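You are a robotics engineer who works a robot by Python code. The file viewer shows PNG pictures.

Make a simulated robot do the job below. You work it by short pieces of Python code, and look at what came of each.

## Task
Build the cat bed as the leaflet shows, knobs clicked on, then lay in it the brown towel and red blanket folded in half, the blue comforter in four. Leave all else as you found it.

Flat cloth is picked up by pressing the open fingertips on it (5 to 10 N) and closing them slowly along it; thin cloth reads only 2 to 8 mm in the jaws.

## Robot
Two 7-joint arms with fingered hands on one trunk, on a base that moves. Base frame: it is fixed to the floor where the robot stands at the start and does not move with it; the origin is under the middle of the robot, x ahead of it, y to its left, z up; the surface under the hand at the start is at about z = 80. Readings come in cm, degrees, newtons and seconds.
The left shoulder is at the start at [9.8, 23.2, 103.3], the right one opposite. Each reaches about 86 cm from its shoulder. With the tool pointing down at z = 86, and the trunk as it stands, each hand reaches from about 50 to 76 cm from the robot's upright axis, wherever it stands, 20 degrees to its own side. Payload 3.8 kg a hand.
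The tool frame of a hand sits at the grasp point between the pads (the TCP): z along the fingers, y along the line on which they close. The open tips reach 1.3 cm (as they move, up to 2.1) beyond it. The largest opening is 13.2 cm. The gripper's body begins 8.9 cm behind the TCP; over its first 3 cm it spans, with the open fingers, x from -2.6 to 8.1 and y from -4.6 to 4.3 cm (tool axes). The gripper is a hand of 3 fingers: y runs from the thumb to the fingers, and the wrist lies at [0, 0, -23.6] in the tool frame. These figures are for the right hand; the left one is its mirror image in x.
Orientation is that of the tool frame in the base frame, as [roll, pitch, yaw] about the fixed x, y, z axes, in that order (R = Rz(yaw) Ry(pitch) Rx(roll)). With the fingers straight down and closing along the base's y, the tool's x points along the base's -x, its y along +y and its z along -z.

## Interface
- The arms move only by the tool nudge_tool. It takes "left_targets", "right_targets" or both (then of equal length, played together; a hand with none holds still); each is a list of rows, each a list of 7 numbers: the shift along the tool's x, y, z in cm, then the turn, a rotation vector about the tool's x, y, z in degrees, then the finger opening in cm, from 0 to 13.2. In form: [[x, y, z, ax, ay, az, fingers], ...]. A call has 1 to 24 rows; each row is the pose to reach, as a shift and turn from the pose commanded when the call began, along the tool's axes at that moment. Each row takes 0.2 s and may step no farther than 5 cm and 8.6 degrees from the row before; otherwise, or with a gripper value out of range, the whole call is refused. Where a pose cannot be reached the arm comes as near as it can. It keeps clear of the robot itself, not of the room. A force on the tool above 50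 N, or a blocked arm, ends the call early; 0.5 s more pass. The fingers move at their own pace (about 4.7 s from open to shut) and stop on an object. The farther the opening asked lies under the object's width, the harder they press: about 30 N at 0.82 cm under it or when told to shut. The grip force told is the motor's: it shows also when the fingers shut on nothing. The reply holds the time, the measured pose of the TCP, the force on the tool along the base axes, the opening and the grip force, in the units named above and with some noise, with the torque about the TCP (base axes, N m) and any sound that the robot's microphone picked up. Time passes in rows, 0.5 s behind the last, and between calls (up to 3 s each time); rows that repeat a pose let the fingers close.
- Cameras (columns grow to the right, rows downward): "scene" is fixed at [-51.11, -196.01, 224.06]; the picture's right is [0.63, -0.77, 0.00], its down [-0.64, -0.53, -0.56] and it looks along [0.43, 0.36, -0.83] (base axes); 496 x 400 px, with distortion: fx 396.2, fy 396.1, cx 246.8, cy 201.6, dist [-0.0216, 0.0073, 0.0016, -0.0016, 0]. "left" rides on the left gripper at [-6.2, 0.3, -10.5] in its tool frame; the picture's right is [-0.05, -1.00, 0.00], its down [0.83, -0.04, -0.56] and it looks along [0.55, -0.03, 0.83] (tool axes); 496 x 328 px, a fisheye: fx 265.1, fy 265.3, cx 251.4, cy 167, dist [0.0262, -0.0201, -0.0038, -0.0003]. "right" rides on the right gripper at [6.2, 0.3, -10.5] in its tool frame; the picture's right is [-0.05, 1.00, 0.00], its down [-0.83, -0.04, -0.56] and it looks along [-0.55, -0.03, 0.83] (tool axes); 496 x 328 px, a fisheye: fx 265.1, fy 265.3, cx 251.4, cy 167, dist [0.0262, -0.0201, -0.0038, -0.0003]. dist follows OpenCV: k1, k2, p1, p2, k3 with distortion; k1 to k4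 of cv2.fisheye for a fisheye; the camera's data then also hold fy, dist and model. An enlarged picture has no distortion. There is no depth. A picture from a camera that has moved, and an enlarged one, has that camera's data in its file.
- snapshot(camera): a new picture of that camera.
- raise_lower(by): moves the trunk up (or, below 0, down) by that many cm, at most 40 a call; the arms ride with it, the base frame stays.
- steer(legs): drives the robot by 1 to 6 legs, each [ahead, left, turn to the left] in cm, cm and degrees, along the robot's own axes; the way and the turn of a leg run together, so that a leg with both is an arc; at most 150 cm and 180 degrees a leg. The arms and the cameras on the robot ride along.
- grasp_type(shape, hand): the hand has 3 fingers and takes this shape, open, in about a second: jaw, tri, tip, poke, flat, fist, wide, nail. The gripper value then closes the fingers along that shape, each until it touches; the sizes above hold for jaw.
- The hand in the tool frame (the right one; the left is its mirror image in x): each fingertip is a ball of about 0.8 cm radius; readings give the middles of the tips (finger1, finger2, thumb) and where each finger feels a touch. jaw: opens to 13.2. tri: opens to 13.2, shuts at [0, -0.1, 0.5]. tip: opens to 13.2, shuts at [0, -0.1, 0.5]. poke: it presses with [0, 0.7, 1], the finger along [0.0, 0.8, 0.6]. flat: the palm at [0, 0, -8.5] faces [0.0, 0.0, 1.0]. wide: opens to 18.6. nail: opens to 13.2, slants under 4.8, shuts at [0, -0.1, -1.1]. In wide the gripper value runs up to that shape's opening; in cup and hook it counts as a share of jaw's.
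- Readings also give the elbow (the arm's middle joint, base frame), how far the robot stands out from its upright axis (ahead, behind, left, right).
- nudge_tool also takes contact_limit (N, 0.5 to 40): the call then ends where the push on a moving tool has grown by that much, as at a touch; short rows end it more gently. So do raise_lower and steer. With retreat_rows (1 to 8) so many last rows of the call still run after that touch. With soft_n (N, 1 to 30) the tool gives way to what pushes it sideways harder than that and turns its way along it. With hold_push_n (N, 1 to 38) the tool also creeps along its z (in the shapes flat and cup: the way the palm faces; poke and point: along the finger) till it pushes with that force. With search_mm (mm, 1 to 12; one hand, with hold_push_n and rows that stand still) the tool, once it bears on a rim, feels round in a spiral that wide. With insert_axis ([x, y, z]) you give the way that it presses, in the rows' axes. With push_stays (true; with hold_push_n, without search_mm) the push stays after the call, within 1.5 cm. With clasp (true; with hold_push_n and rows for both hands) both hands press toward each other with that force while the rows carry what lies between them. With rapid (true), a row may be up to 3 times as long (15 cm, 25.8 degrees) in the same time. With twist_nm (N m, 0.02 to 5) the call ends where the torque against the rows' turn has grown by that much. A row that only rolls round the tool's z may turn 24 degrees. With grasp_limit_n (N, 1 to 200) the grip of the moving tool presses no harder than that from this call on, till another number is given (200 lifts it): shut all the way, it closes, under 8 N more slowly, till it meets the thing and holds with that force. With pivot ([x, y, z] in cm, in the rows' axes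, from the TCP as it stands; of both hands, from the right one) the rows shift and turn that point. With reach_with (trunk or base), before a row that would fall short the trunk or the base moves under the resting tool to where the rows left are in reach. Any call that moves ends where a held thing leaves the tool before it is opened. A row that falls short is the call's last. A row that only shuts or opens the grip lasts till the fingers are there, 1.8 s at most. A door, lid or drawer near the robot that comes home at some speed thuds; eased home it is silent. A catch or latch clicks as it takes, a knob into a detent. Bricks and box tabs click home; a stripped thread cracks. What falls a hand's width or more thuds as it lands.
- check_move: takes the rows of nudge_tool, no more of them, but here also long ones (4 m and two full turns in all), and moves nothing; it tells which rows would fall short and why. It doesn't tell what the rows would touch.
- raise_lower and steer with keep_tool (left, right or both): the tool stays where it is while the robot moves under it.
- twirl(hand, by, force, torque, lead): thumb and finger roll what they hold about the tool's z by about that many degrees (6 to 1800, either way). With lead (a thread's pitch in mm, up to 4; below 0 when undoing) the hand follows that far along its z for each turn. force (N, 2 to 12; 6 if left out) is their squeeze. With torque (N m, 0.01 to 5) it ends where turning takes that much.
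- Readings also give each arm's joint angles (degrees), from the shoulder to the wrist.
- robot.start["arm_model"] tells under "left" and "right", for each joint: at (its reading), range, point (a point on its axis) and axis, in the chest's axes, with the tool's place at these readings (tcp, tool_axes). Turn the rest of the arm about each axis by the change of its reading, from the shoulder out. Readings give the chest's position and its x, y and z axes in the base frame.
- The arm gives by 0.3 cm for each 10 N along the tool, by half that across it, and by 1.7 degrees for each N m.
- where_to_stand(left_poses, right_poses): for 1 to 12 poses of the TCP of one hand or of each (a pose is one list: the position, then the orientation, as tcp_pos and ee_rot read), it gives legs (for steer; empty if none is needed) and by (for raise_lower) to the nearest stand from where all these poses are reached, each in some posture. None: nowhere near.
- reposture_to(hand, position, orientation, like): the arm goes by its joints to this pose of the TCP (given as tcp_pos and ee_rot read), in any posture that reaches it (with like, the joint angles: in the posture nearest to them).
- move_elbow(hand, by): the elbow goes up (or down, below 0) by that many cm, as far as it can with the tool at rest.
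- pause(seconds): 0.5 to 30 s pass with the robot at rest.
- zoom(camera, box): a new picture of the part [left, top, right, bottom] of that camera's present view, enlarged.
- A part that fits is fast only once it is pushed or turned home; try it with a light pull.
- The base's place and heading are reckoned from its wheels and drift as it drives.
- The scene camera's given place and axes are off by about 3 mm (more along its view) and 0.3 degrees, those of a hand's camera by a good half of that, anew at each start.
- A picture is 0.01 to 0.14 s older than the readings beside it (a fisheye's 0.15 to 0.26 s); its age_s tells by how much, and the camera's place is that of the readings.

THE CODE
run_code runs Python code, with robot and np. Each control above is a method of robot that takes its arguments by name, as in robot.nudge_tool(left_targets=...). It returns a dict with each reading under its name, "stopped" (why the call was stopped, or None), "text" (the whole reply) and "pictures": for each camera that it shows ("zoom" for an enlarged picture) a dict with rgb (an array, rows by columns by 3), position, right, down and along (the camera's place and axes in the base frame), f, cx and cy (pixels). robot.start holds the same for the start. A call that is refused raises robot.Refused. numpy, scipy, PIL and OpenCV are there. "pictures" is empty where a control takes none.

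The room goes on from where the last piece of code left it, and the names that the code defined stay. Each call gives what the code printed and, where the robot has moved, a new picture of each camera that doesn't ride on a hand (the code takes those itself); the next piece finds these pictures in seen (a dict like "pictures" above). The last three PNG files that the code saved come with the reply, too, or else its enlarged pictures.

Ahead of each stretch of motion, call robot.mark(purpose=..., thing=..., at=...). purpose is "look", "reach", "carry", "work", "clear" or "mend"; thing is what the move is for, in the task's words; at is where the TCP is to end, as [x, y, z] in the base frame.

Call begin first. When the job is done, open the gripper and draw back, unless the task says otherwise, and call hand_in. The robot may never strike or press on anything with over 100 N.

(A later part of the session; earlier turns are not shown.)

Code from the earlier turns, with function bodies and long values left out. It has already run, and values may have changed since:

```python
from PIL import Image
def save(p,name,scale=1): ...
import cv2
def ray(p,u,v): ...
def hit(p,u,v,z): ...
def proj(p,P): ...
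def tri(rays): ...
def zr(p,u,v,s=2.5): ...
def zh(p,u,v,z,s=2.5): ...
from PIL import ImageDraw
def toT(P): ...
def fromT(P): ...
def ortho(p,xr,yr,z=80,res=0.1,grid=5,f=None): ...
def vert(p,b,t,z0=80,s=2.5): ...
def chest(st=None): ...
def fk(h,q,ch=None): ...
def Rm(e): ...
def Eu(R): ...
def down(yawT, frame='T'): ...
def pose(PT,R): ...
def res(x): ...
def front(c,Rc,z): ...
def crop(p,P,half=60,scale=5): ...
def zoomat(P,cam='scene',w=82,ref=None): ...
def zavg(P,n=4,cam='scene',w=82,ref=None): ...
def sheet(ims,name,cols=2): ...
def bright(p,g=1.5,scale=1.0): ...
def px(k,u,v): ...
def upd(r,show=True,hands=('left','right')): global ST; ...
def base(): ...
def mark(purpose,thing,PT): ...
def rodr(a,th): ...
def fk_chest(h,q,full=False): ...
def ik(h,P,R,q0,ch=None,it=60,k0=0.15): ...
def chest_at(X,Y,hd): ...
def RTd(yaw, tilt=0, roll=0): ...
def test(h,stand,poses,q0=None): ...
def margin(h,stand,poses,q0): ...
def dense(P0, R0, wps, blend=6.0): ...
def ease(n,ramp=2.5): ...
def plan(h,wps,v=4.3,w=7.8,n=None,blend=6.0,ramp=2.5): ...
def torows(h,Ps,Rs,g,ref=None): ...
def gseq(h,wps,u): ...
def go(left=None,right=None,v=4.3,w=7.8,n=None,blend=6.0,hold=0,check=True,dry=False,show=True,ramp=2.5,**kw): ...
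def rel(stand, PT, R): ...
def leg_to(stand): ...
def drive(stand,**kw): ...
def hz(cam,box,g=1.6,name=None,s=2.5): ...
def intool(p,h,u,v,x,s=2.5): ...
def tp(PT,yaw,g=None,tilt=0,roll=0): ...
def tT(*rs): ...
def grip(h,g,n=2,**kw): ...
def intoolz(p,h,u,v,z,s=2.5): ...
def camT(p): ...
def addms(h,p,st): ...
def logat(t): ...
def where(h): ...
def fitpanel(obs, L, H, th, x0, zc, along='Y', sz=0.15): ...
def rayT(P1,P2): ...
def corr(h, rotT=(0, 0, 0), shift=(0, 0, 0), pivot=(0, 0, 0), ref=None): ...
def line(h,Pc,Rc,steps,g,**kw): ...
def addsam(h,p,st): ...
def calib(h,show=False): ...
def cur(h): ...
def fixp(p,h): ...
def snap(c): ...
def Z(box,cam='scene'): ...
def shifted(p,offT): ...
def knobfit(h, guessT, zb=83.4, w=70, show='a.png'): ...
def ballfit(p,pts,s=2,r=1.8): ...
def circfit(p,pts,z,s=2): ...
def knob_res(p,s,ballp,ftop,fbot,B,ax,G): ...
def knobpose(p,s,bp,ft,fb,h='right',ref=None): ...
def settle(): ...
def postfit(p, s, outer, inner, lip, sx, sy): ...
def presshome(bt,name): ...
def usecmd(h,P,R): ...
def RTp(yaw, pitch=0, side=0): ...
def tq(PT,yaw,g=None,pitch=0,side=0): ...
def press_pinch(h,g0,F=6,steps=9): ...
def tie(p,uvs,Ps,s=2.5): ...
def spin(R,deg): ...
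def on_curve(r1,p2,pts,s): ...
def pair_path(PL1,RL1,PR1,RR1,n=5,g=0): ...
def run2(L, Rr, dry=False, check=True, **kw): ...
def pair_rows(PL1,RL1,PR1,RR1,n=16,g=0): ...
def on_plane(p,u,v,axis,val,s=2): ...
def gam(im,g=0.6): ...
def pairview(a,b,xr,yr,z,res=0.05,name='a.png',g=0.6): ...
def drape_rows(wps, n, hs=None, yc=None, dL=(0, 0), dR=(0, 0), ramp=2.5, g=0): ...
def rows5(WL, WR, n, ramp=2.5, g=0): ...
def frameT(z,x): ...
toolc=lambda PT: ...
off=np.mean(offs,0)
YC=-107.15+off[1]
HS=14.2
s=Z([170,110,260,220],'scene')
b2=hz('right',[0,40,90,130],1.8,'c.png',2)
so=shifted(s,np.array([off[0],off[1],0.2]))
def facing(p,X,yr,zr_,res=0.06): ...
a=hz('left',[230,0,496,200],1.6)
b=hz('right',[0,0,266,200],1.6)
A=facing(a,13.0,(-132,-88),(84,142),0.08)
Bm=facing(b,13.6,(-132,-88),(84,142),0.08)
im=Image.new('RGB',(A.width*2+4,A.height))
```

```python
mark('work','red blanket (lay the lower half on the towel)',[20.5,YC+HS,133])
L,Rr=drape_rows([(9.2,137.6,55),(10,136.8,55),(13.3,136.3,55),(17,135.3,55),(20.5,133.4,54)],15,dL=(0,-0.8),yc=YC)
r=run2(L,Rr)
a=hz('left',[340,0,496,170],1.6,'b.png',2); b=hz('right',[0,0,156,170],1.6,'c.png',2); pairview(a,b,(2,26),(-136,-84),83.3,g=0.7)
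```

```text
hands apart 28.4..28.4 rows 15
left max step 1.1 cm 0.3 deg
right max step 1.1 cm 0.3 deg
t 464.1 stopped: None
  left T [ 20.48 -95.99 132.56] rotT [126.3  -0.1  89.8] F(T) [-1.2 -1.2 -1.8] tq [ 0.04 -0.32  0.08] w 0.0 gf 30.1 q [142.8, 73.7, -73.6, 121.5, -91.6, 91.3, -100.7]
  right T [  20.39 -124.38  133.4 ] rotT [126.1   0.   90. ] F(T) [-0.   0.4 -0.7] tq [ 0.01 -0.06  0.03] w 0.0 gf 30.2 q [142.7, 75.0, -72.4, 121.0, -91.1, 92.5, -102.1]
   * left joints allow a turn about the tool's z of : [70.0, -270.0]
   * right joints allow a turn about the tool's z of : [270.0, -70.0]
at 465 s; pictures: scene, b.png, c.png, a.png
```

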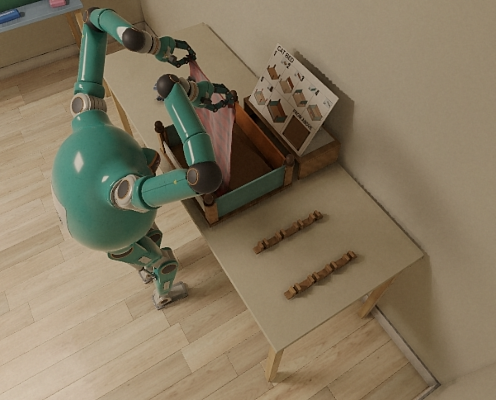

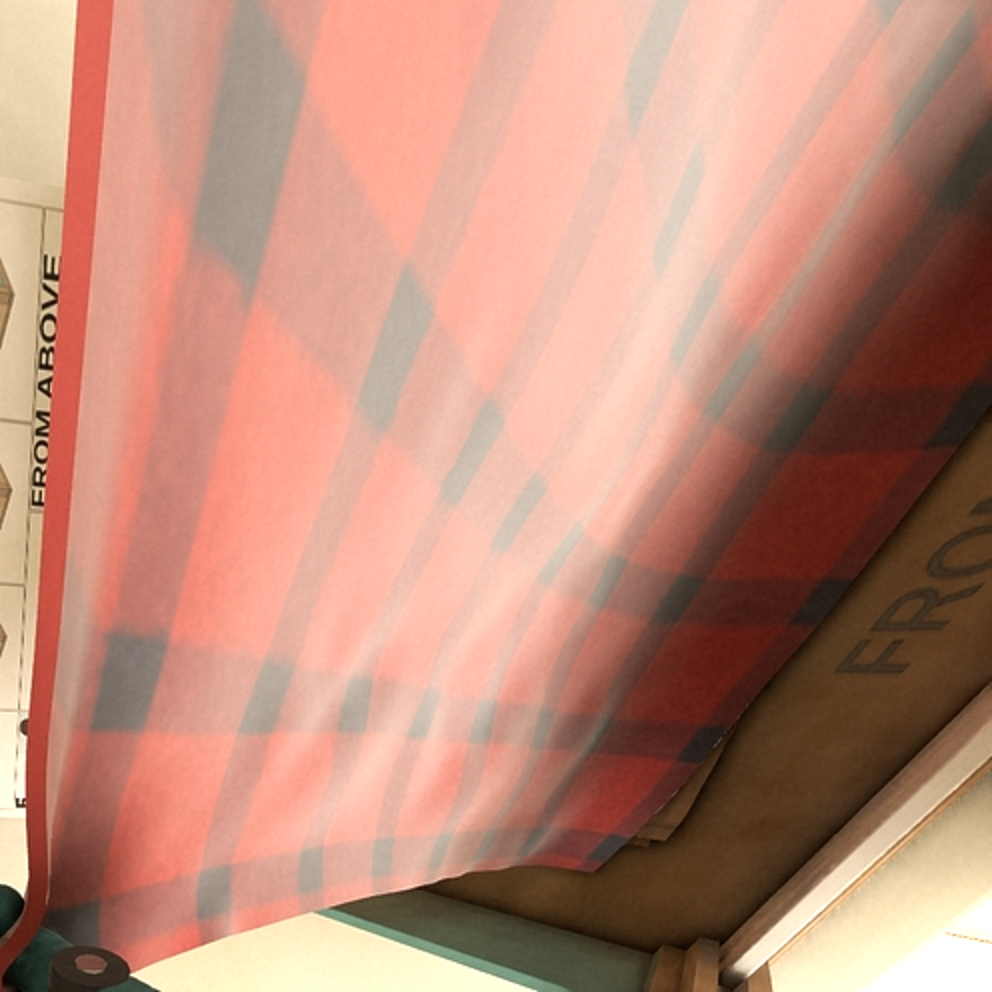

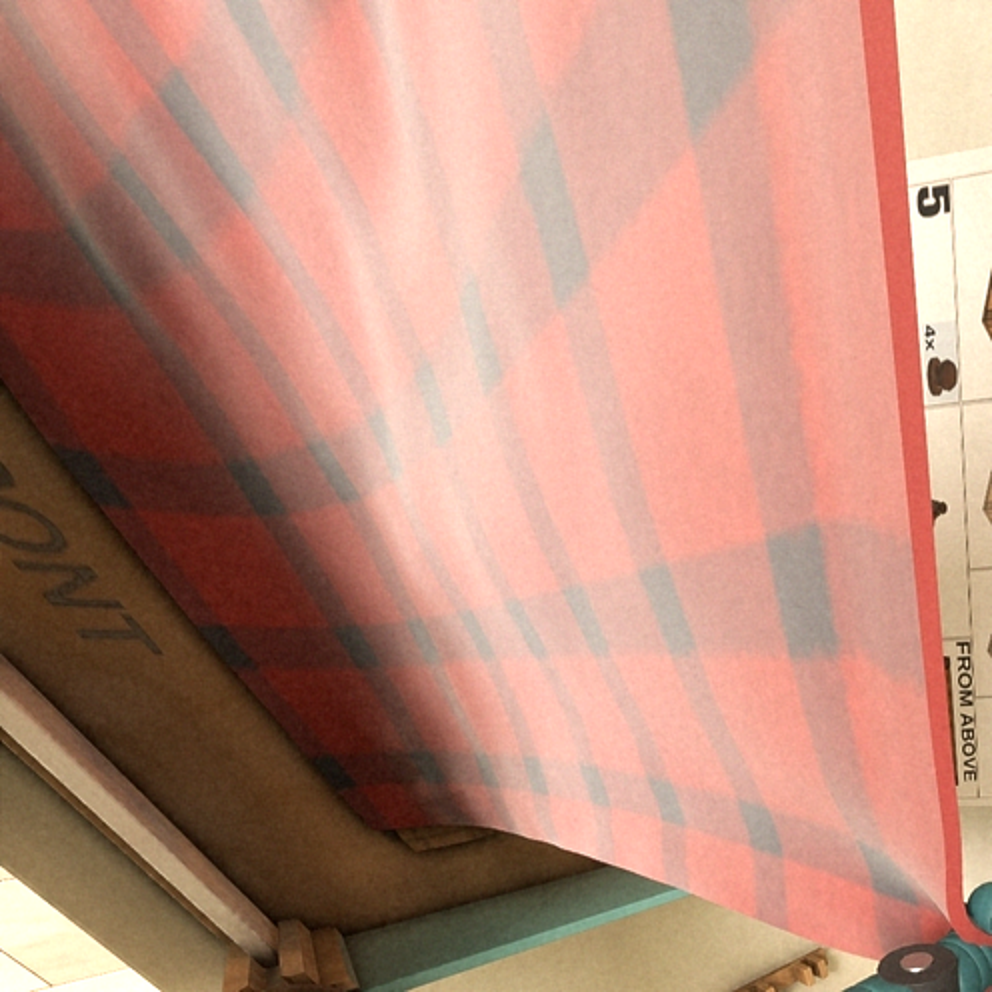

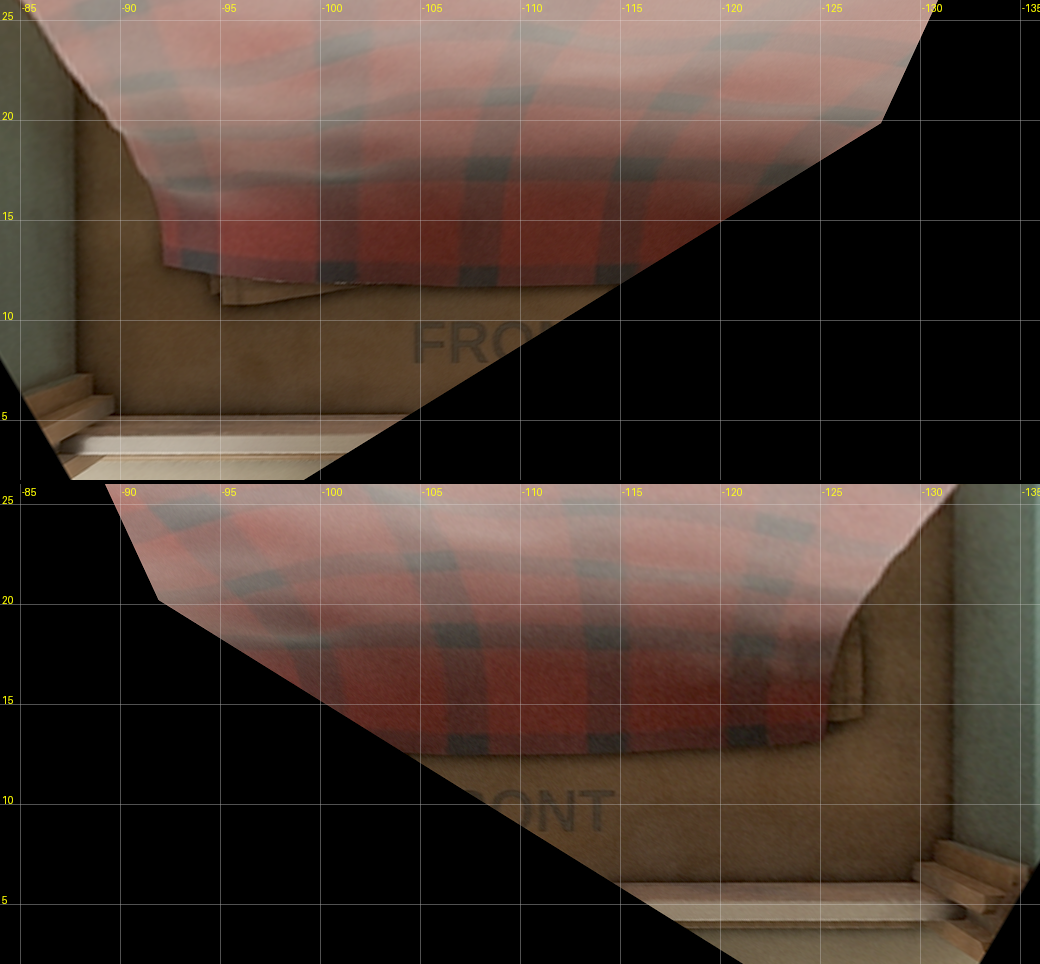

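```python
mark('work','red blanket (lay the lower half on the towel)',[41,-94.8,110.5])
L,Rr=drape_rows([(25,128.7,52),(32,121.2,42),(41.2,111.2,30)],16,dL=(0,-0.8),yc=[YC+0.4,YC+0.9,YC+1.2])
r=run2(L,Rr)
a=hz('left',[330,0,496,220],1.6); b=hz('right',[0,0,166,220],1.6); pairview(a,b,(2,44),(-136,-84),83.3,res=0.07,g=0.75)
s=Z([160,115,280,215],'scene'); bright(s,1.6,2).save('b.png')
```

```text
hands apart 28.4..28.4 rows 16
left max step 2.3 cm 2.4 deg
right max step 2.3 cm 2.4 deg
t 468.6 stopped: None
  left T [ 41.18 -94.74 110.36] rotT [150.    0.1  90.2] F(T) [-1.  -1.4 -1.2] tq [ 0.09 -0.25  0.07] w 0.0 gf 30.0 q [115.5, 55.0, -85.0, 82.9, -94.5, 73.0, -124.7]
  right T [  41.22 -123.15  111.13] rotT [149.9   0.   90.1] F(T) [ 0.2  0.5 -0.6] tq [-0.01 -0.04  0.01] w 0.0 gf 29.9 q [115.9, 53.2, -83.7, 81.8, -94.8, 74.6, -124.1]
   * left joints allow a turn about the tool's z of : [40.0, -300.0]
   * right joints allow a turn about the tool's z of : [300.0, -40.0]
at 469 s; pictures: scene, a.png, b.png
```

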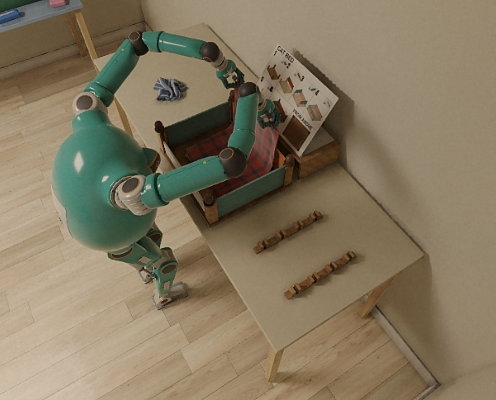

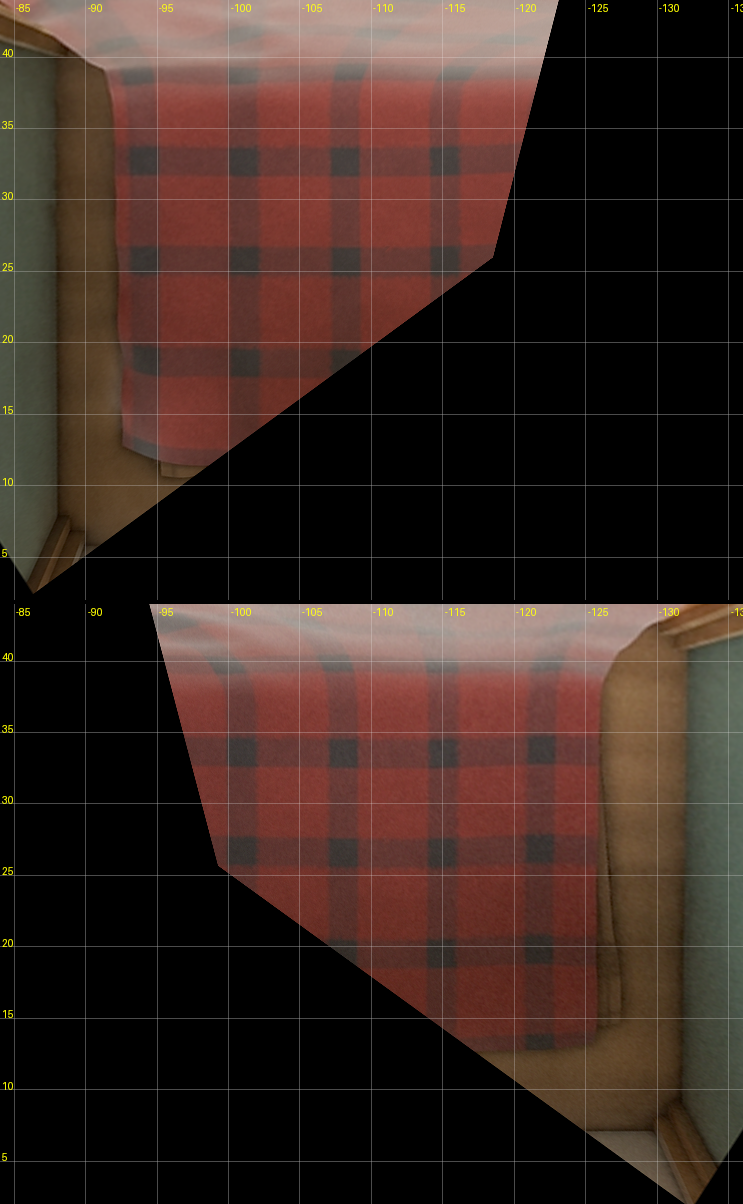

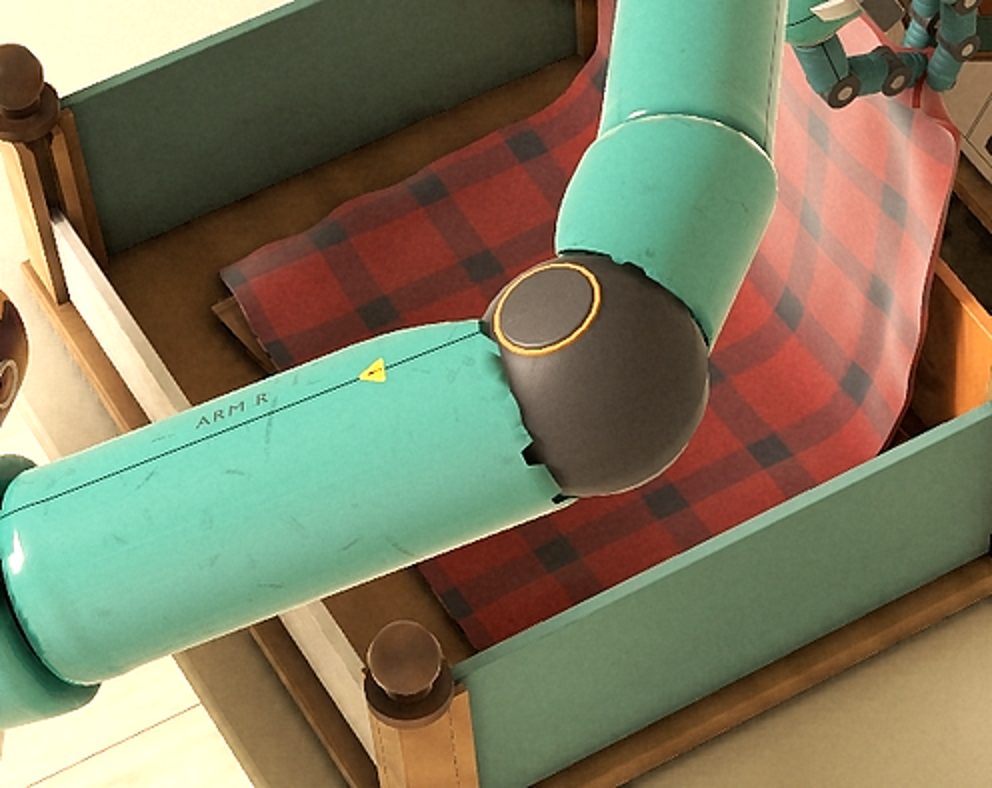

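```python
mark('work','red blanket (fold in half)',[16.2,-94.6,86.6])
WL=[(39,-94.6,107.6,30,90),(31,-94.6,99.5,27,90),(22,-94.6,91,18,90),(16.2,-94.6,86.6,8,90)]
WR=[(39.3,-123.2,108.5,30,90),(31,-123.2,100.3,27,90),(22,-123.2,91.5,18,90),(16.1,-123.2,86.6,8,90)]
L,Rr=rows5(WL,WR,21)
r=run2(L,Rr)
a=hz('left',[120,0,496,328],1.4,'b.png',2); b=hz('right',[0,0,376,328],1.4,'c.png',2); pairview(a,b,(2,30),(-136,-84),83.4,res=0.05,g=0.75)
```

```text
hands apart 28.5..28.6 rows 21
left max step 2.0 cm 2.4 deg
right max step 2.0 cm 2.4 deg
t 473.8 stopped: None
  left T [ 16.16 -94.48  86.6 ] rotT [172.1  -0.2  89.8] F(T) [-0.3 -2.5 -1.7] tq [ 0.12 -0.14  0.03] w 0.0 gf 29.7 q [98.7, 61.9, -96.0, 125.8, -104.1, 67.5, -92.2]
  right T [  16.03 -123.14   86.68] rotT [172.1   0.1  90. ] F(T) [ 0.2  1.  -0.2] tq [ 0.04 -0.04  0.  ] w 0.0 gf 29.5 q [98.5, 59.0, -94.5, 125.2, -104.2, 69.1, -89.4]
   * left joints allow a turn about the tool's z of : [80.0, -270.0]
   * right joints allow a turn about the tool's z of : [270.0, -80.0]
at 474 s; pictures: scene, b.png, c.png, a.png
```

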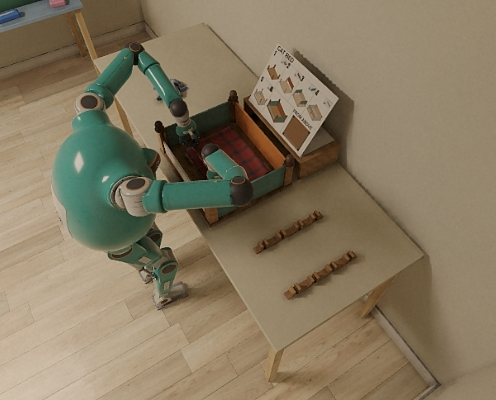

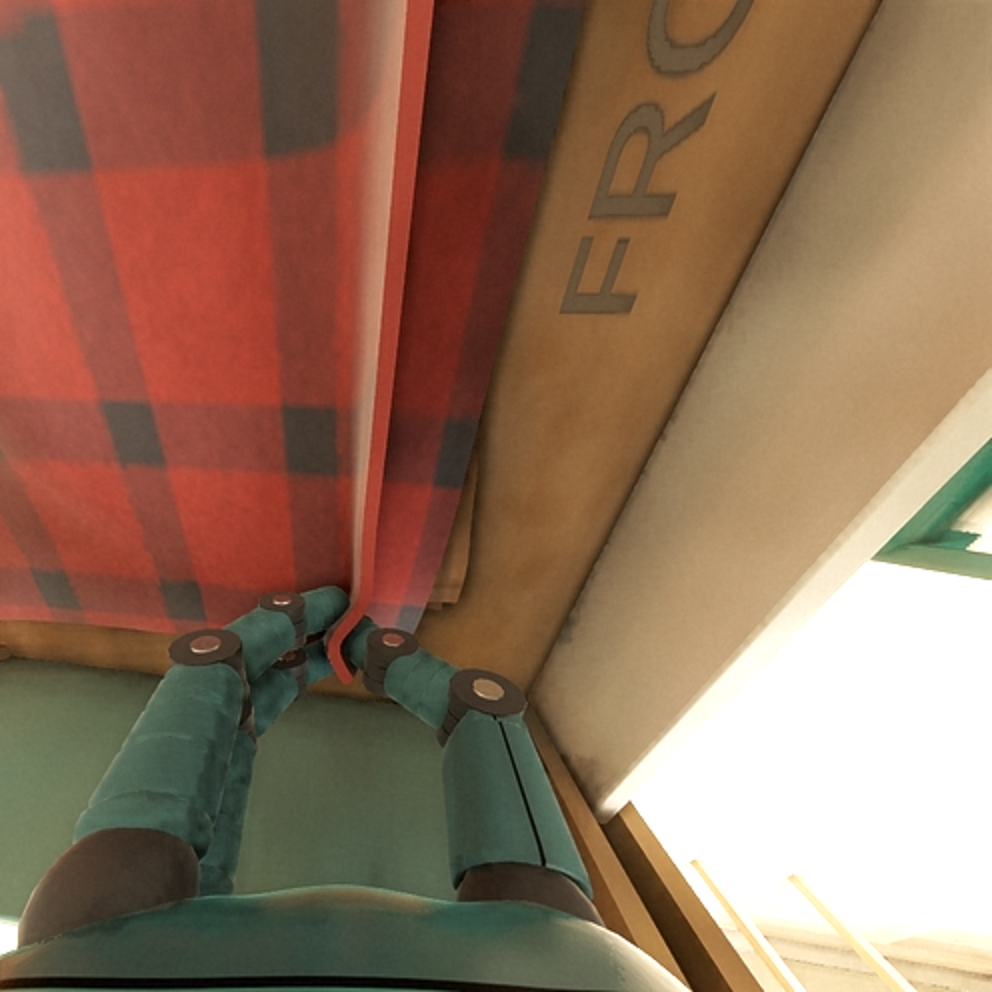

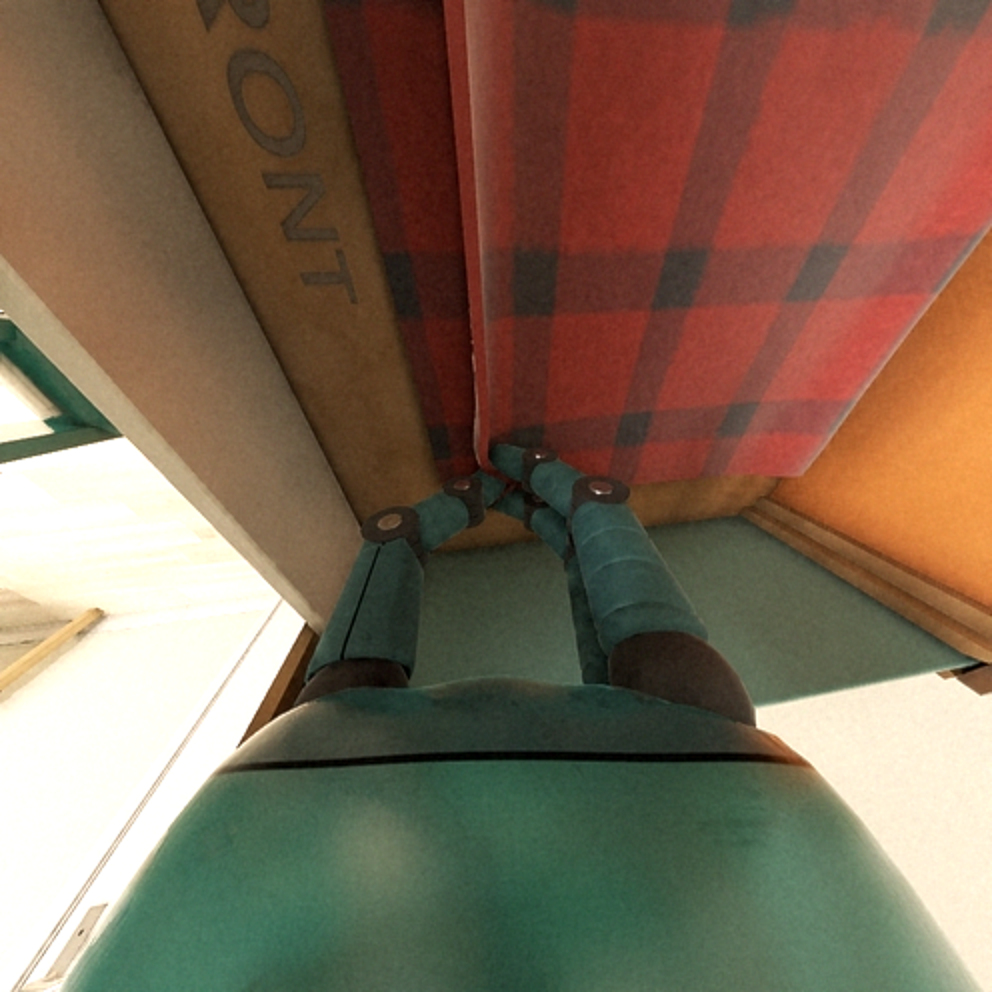

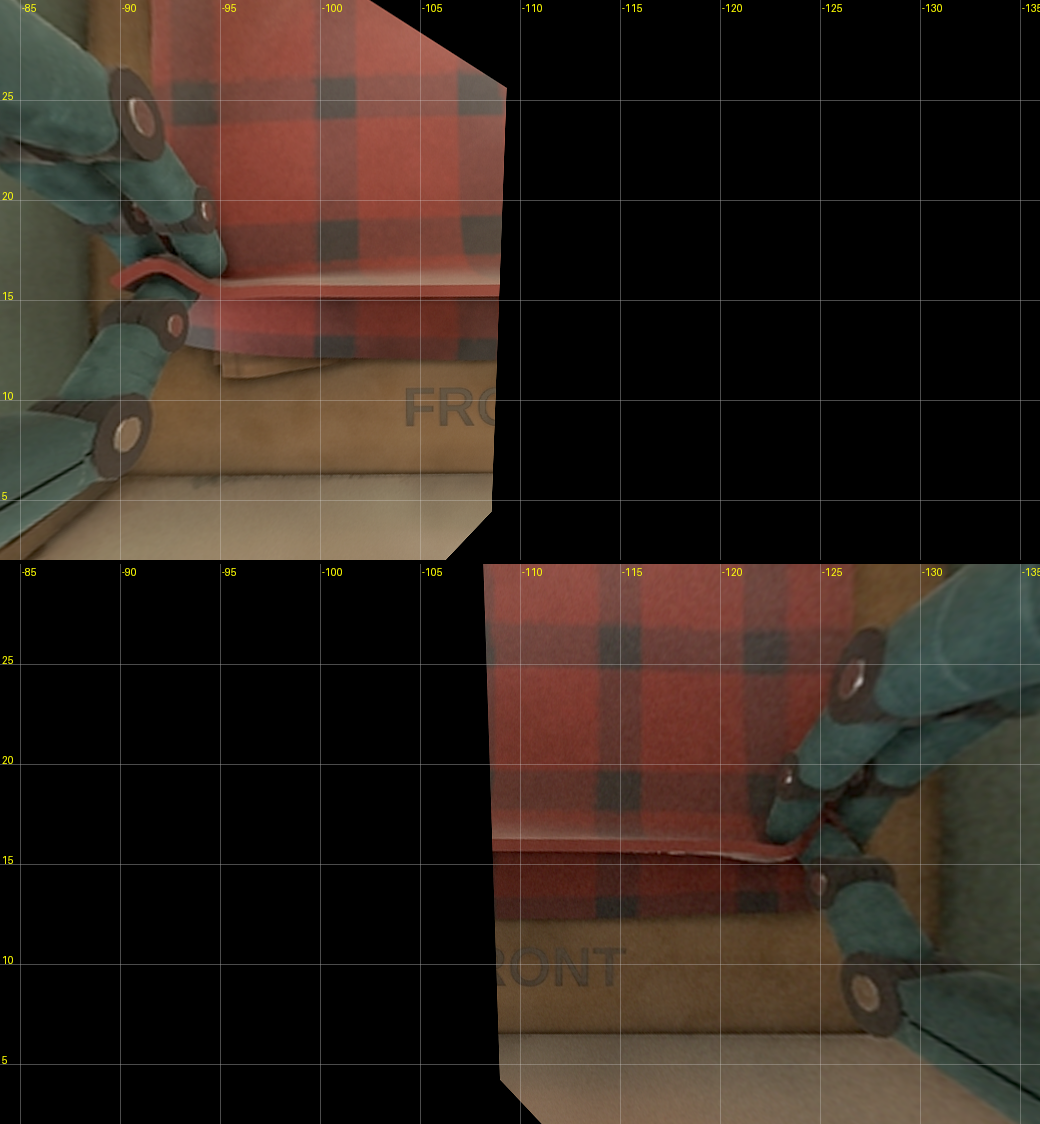

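```python
mark('work','red blanket (fold in half)',[14.2,-94.7,85.3])
L,Rr=rows5([(14.2,-94.7,85.3,6,90)],[(13.6,-123.15,85.3,4,90)],5)
r=run2(L,Rr,contact_limit=6)
mark('clear','red blanket',[14.2,-94.7,92])
r=grip(['left','right'],3.0,1)
a=hz('left',[120,0,496,328],1.4,'b.png',2); b=hz('right',[0,0,376,328],1.4,'c.png',2); pairview(a,b,(2,30),(-136,-84),83.7,res=0.05,g=0.75)
```

```text
hands apart 28.5..28.6 rows 5
left max step 0.8 cm 0.7 deg
right max step 1.0 cm 1.3 deg
t 475.4 stopped: None
  left T [ 14.21 -94.72  85.34] rotT [173.9  -0.1  89.9] F(T) [ 0.7 -1.4  0.1] tq [ 0.12 -0.07  0.03] w 0.0 gf 30.3 q [97.1, 61.1, -96.5, 127.5, -105.0, 67.5, -90.0]
  right T [  13.58 -123.14   85.32] rotT [176.   -0.3  89.8] F(T) [0.8 0.7 0.4] tq [ 0.01 -0.07 -0.01] w 0.0 gf 29.7 q [96.6, 58.7, -94.8, 126.5, -102.7, 68.6, -88.9]
   * left joints allow a turn about the tool's z of : [80.0, -270.0]
   * right joints allow a turn about the tool's z of : [280.0, -80.0]
t 476.7 stopped: None
  left T [ 14.22 -94.71  85.35] rotT [174.   -0.1  89.9] F(T) [-0.4 -0.9 -0.8] tq [ 0.14 -0.08  0.02] w 3.07 gf 6.7 q [97.2, 61.2, -96.5, 127.4, -104.9, 67.5, -90.1]
  right T [  13.57 -123.15   85.35] rotT [176.1  -0.4  89.8] F(T) [-0.1 -0.3  0. ] tq [0.04 0.   0.01] w 3.14 gf 0.2 q [96.6, 58.8, -94.8, 126.4, -102.5, 68.5, -89.1]
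   * left_mean force : [-0.4, -0.95, -0.48]
   * right_mean force : [0.13, -0.01, 0.18]
   * left joints allow a turn about the tool's z of : [80.0, -270.0]
   * right joints allow a turn about the tool's z of : [280.0, -80.0]
  tips [[-1.18, 2.28, 0.5], [1.23, 2.24, 0.43], [-0.03, -2.23, 0.43]]
  tips [[1.25, 2.25, 0.45], [-1.17, 2.24, 0.44], [0.01, -2.44, 0.37]]
at 477 s; pictures: scene, b.png, c.png, a.png
```

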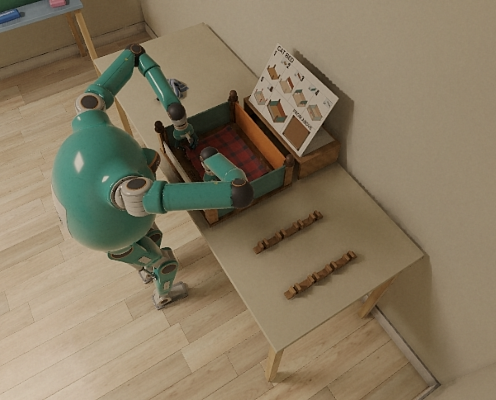

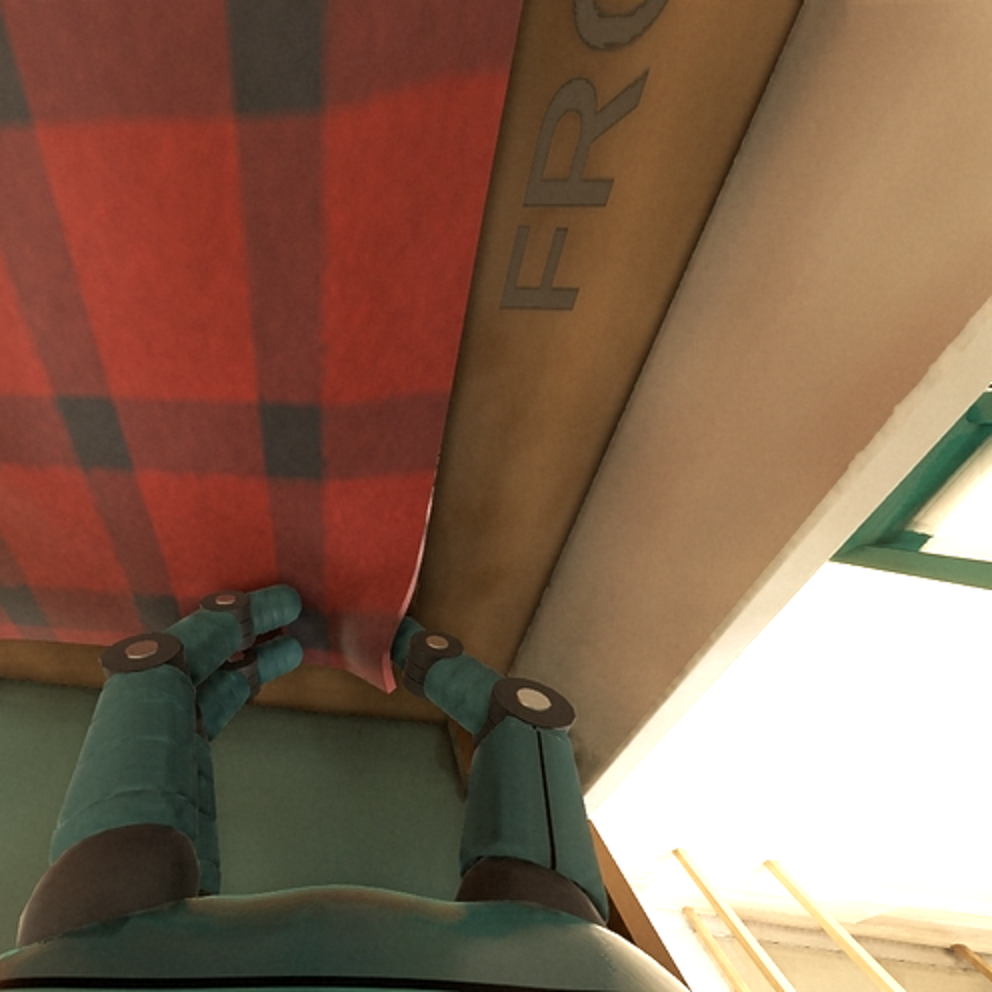

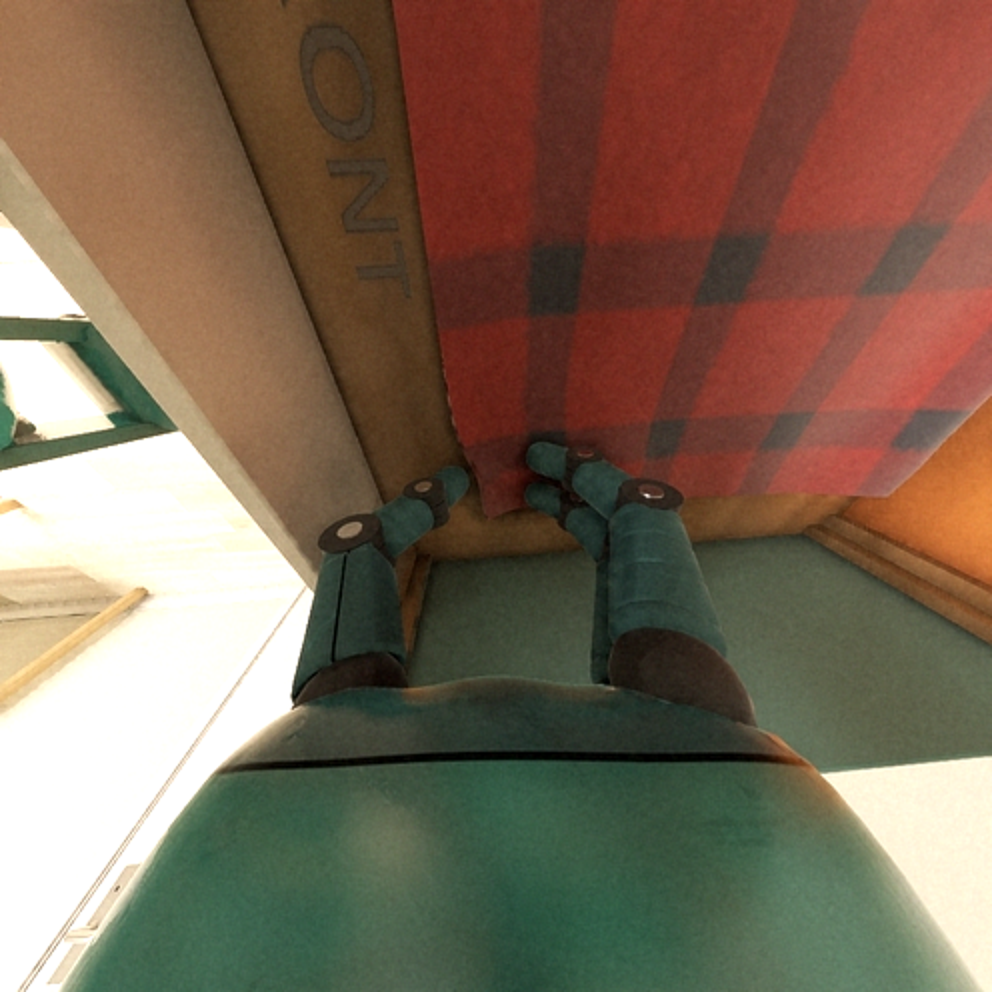

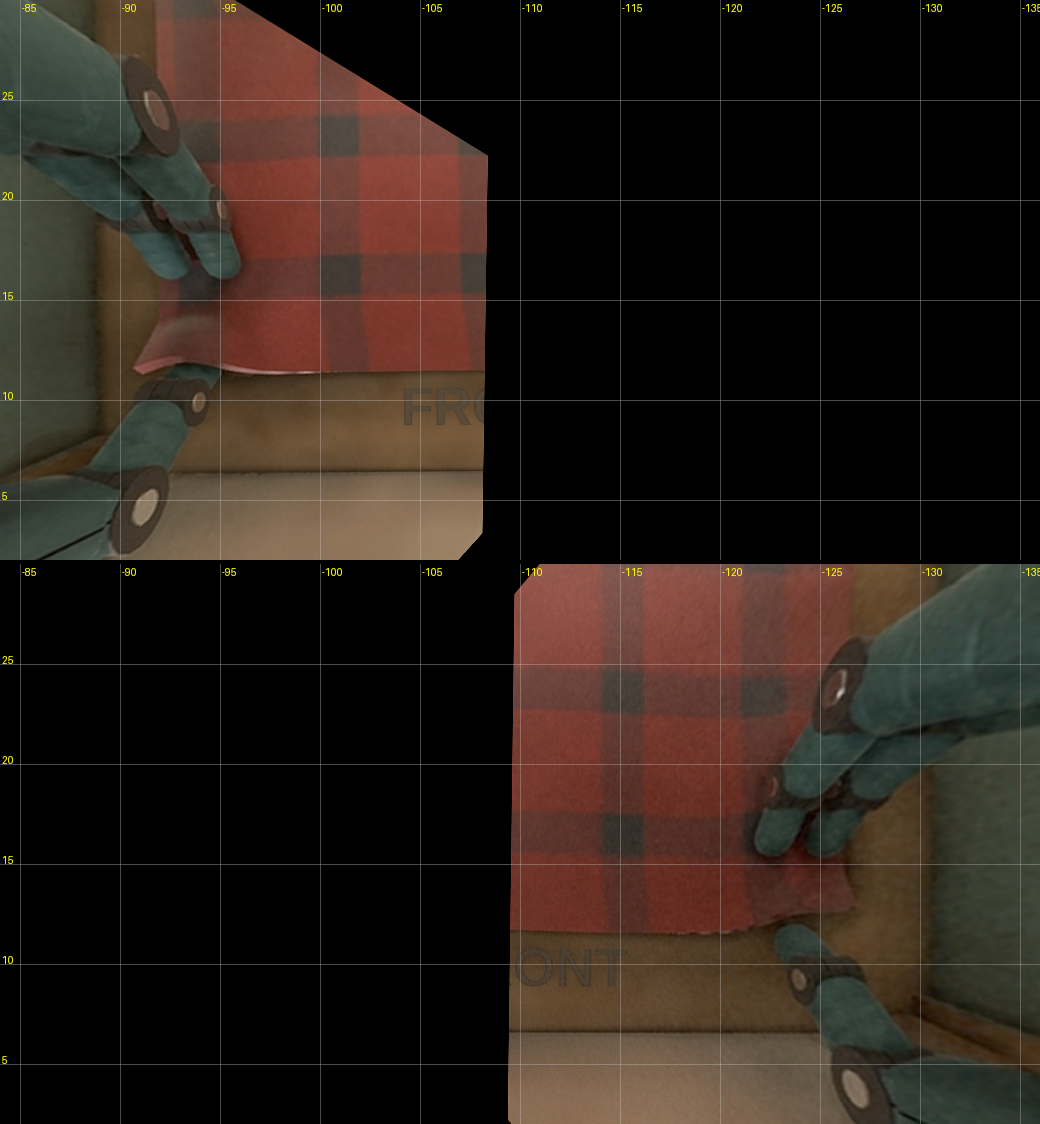

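```python
mark('clear','red blanket',[20,-95,110])
L,Rr=rows5([(13.1,-94.7,86.8,1,90),(13,-94.8,92.5,0,90),(20,-95,110,5,90)],[(13.3,-123.15,87,2,90),(13.5,-123.2,92.5,0,90),(20,-125,110,5,90)],14,g=3.4)
r=run2(L,Rr)
a=hz('left',[60,0,496,250],1.4); b=hz('right',[0,0,436,250],1.4); pairview(a,b,(2,46),(-136,-84),83.8,res=0.07,g=0.7)
s=Z([160,105,300,225],'scene'); bright(s,1.6,2).save('b.png')
sb=Z([145,68,195,110],'scene'); bright(sb,1.6,2).save('c.png')
```

```text
hands apart 28.4..30.0 rows 14
left max step 2.5 cm 3.1 deg
right max step 2.4 cm 1.2 deg
t 480.4 stopped: None
  left T [ 19.99 -94.9  109.99] rotT [175.2   0.1  90.1] F(T) [-0.8 -0.4 -0.8] tq [ 0.06 -0.15  0.01] w 3.24 gf 0.2 q [120.5, 66.7, -82.4, 109.6, -68.9, 88.5, -111.8]
  right T [  20.04 -124.9   109.96] rotT [175.4   0.3  90.1] F(T) [-0.1 -0.3 -0.2] tq [ 0.04 -0.02 -0.01] w 3.48 gf 0.1 q [119.1, 67.0, -80.6, 109.6, -69.5, 90.0, -111.8]
   * left joints allow a turn about the tool's z of : [60.0, -310.0]
   * right joints allow a turn about the tool's z of : [310.0, -60.0]
at 480 s; pictures: scene, a.png, b.png, c.png
```

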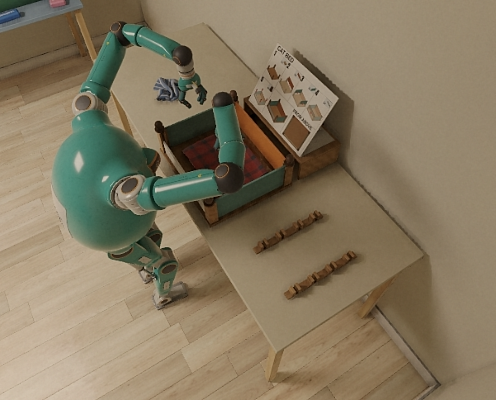

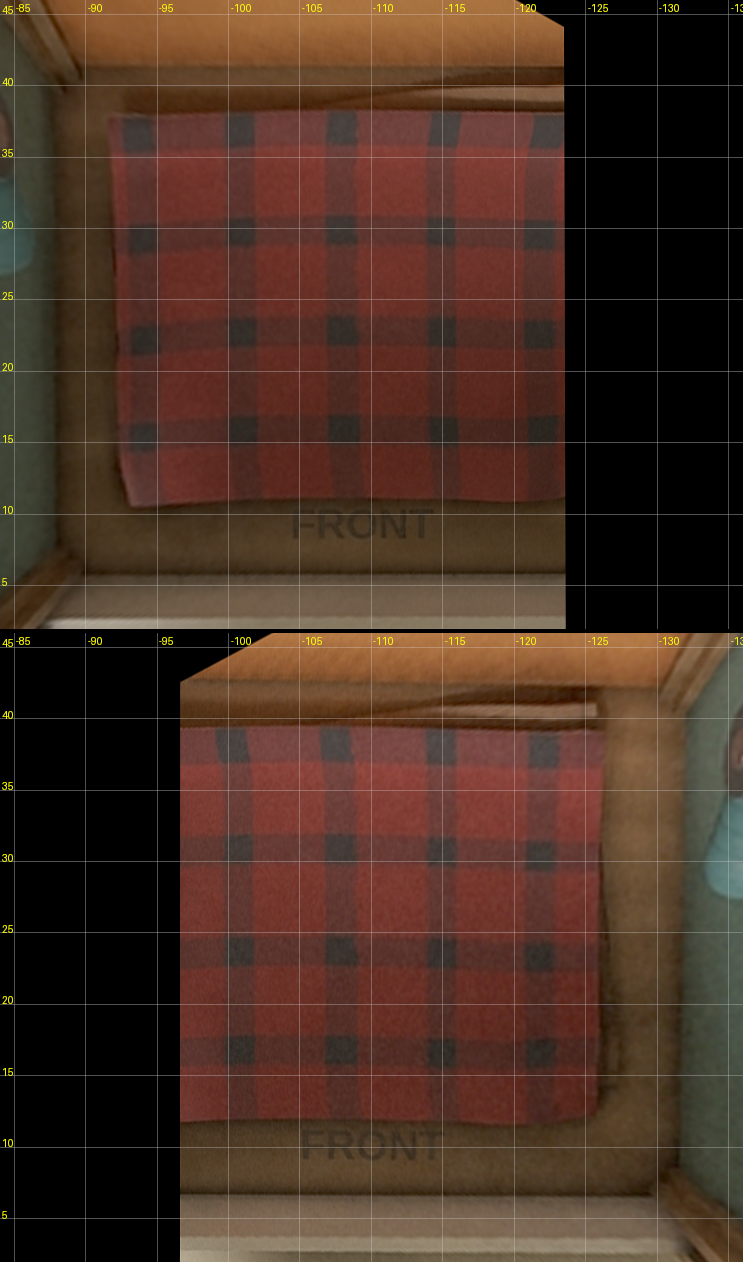

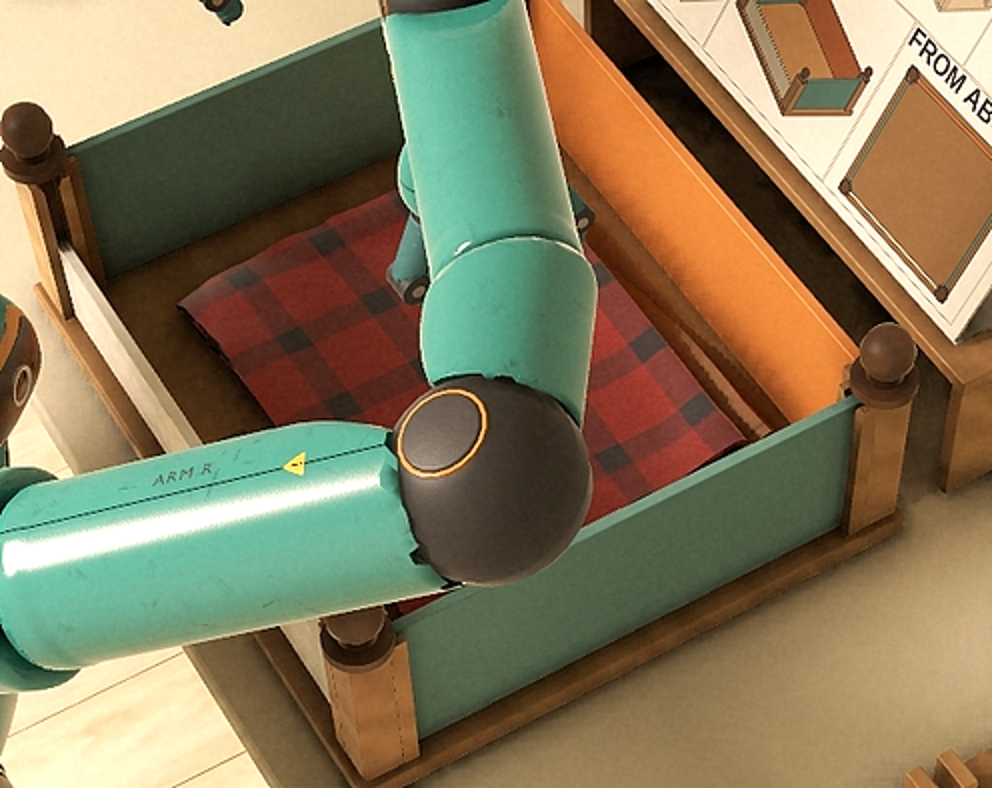

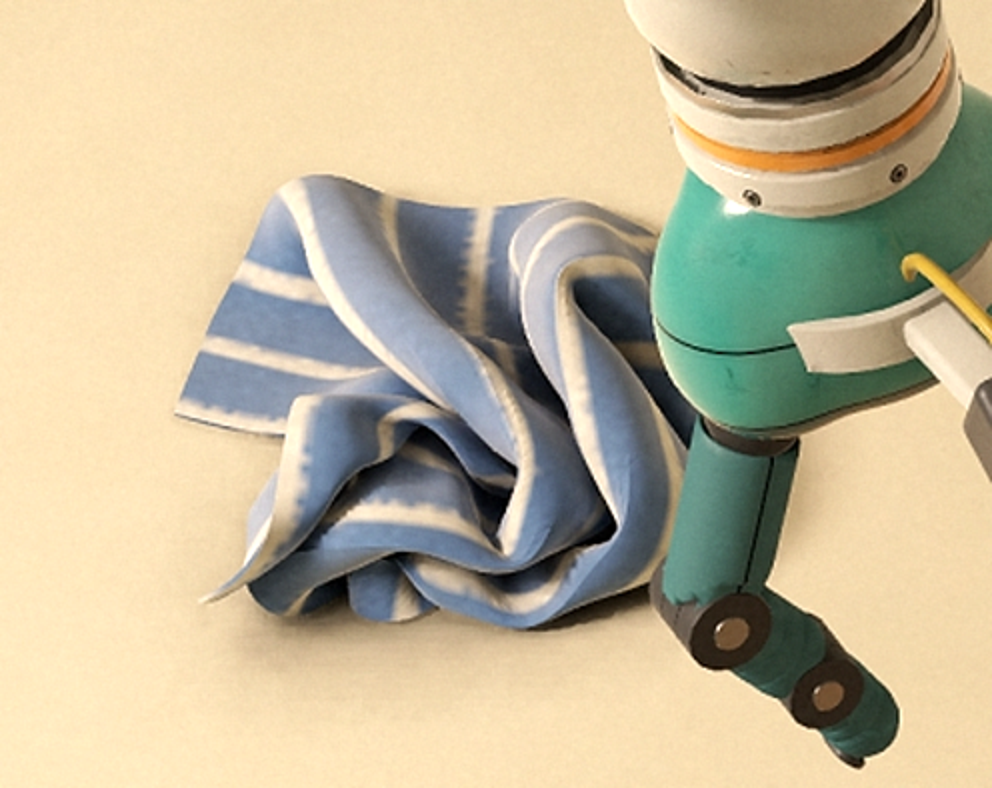

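```python
mark('reach','blue comforter',[20.5,-27,110])
r=drive((-22.3,-41,0))
where('left');where('right')
bb=hz('right',[190,0,360,90],1.4,'a.png',2)
ba=hz('left',[100,0,330,2],1.4,'b.png',2)
gam(ortho(bb,(12,40),(-64,-34),80.7,0.03),0.8).save('c.png')
```

```text
leg [0.7, 68.9, -0.2]
t 486.9 stopped: None
  left T [ 19.26 -26.74 109.99] rotT [175.1   0.1  91.9] F(T) [-0.5 -0.9 -0.9] tq [ 0.14 -0.1   0.02] w 3.24 gf 0.1 q [120.5, 66.7, -82.4, 109.6, -68.9, 88.5, -111.8]
  right T [ 20.25 -56.72 109.93] rotT [175.3   0.3  91.8] F(T) [-0.1 -0.3 -0.3] tq [ 0.04 -0.02  0.  ] w 3.48 gf 0.1 q [119.1, 67.0, -80.6, 109.6, -69.5, 89.9, -111.7]
base (array([-23.48, -43.19]), 2.0)
left T [ 19.27 -26.75 110.  ] rotT [175.13   0.06  91.86]
right T [ 20.24 -56.73 109.95] rotT [175.35   0.28  91.85]
at 487 s; pictures: scene, a.png, b.png, c.png
```

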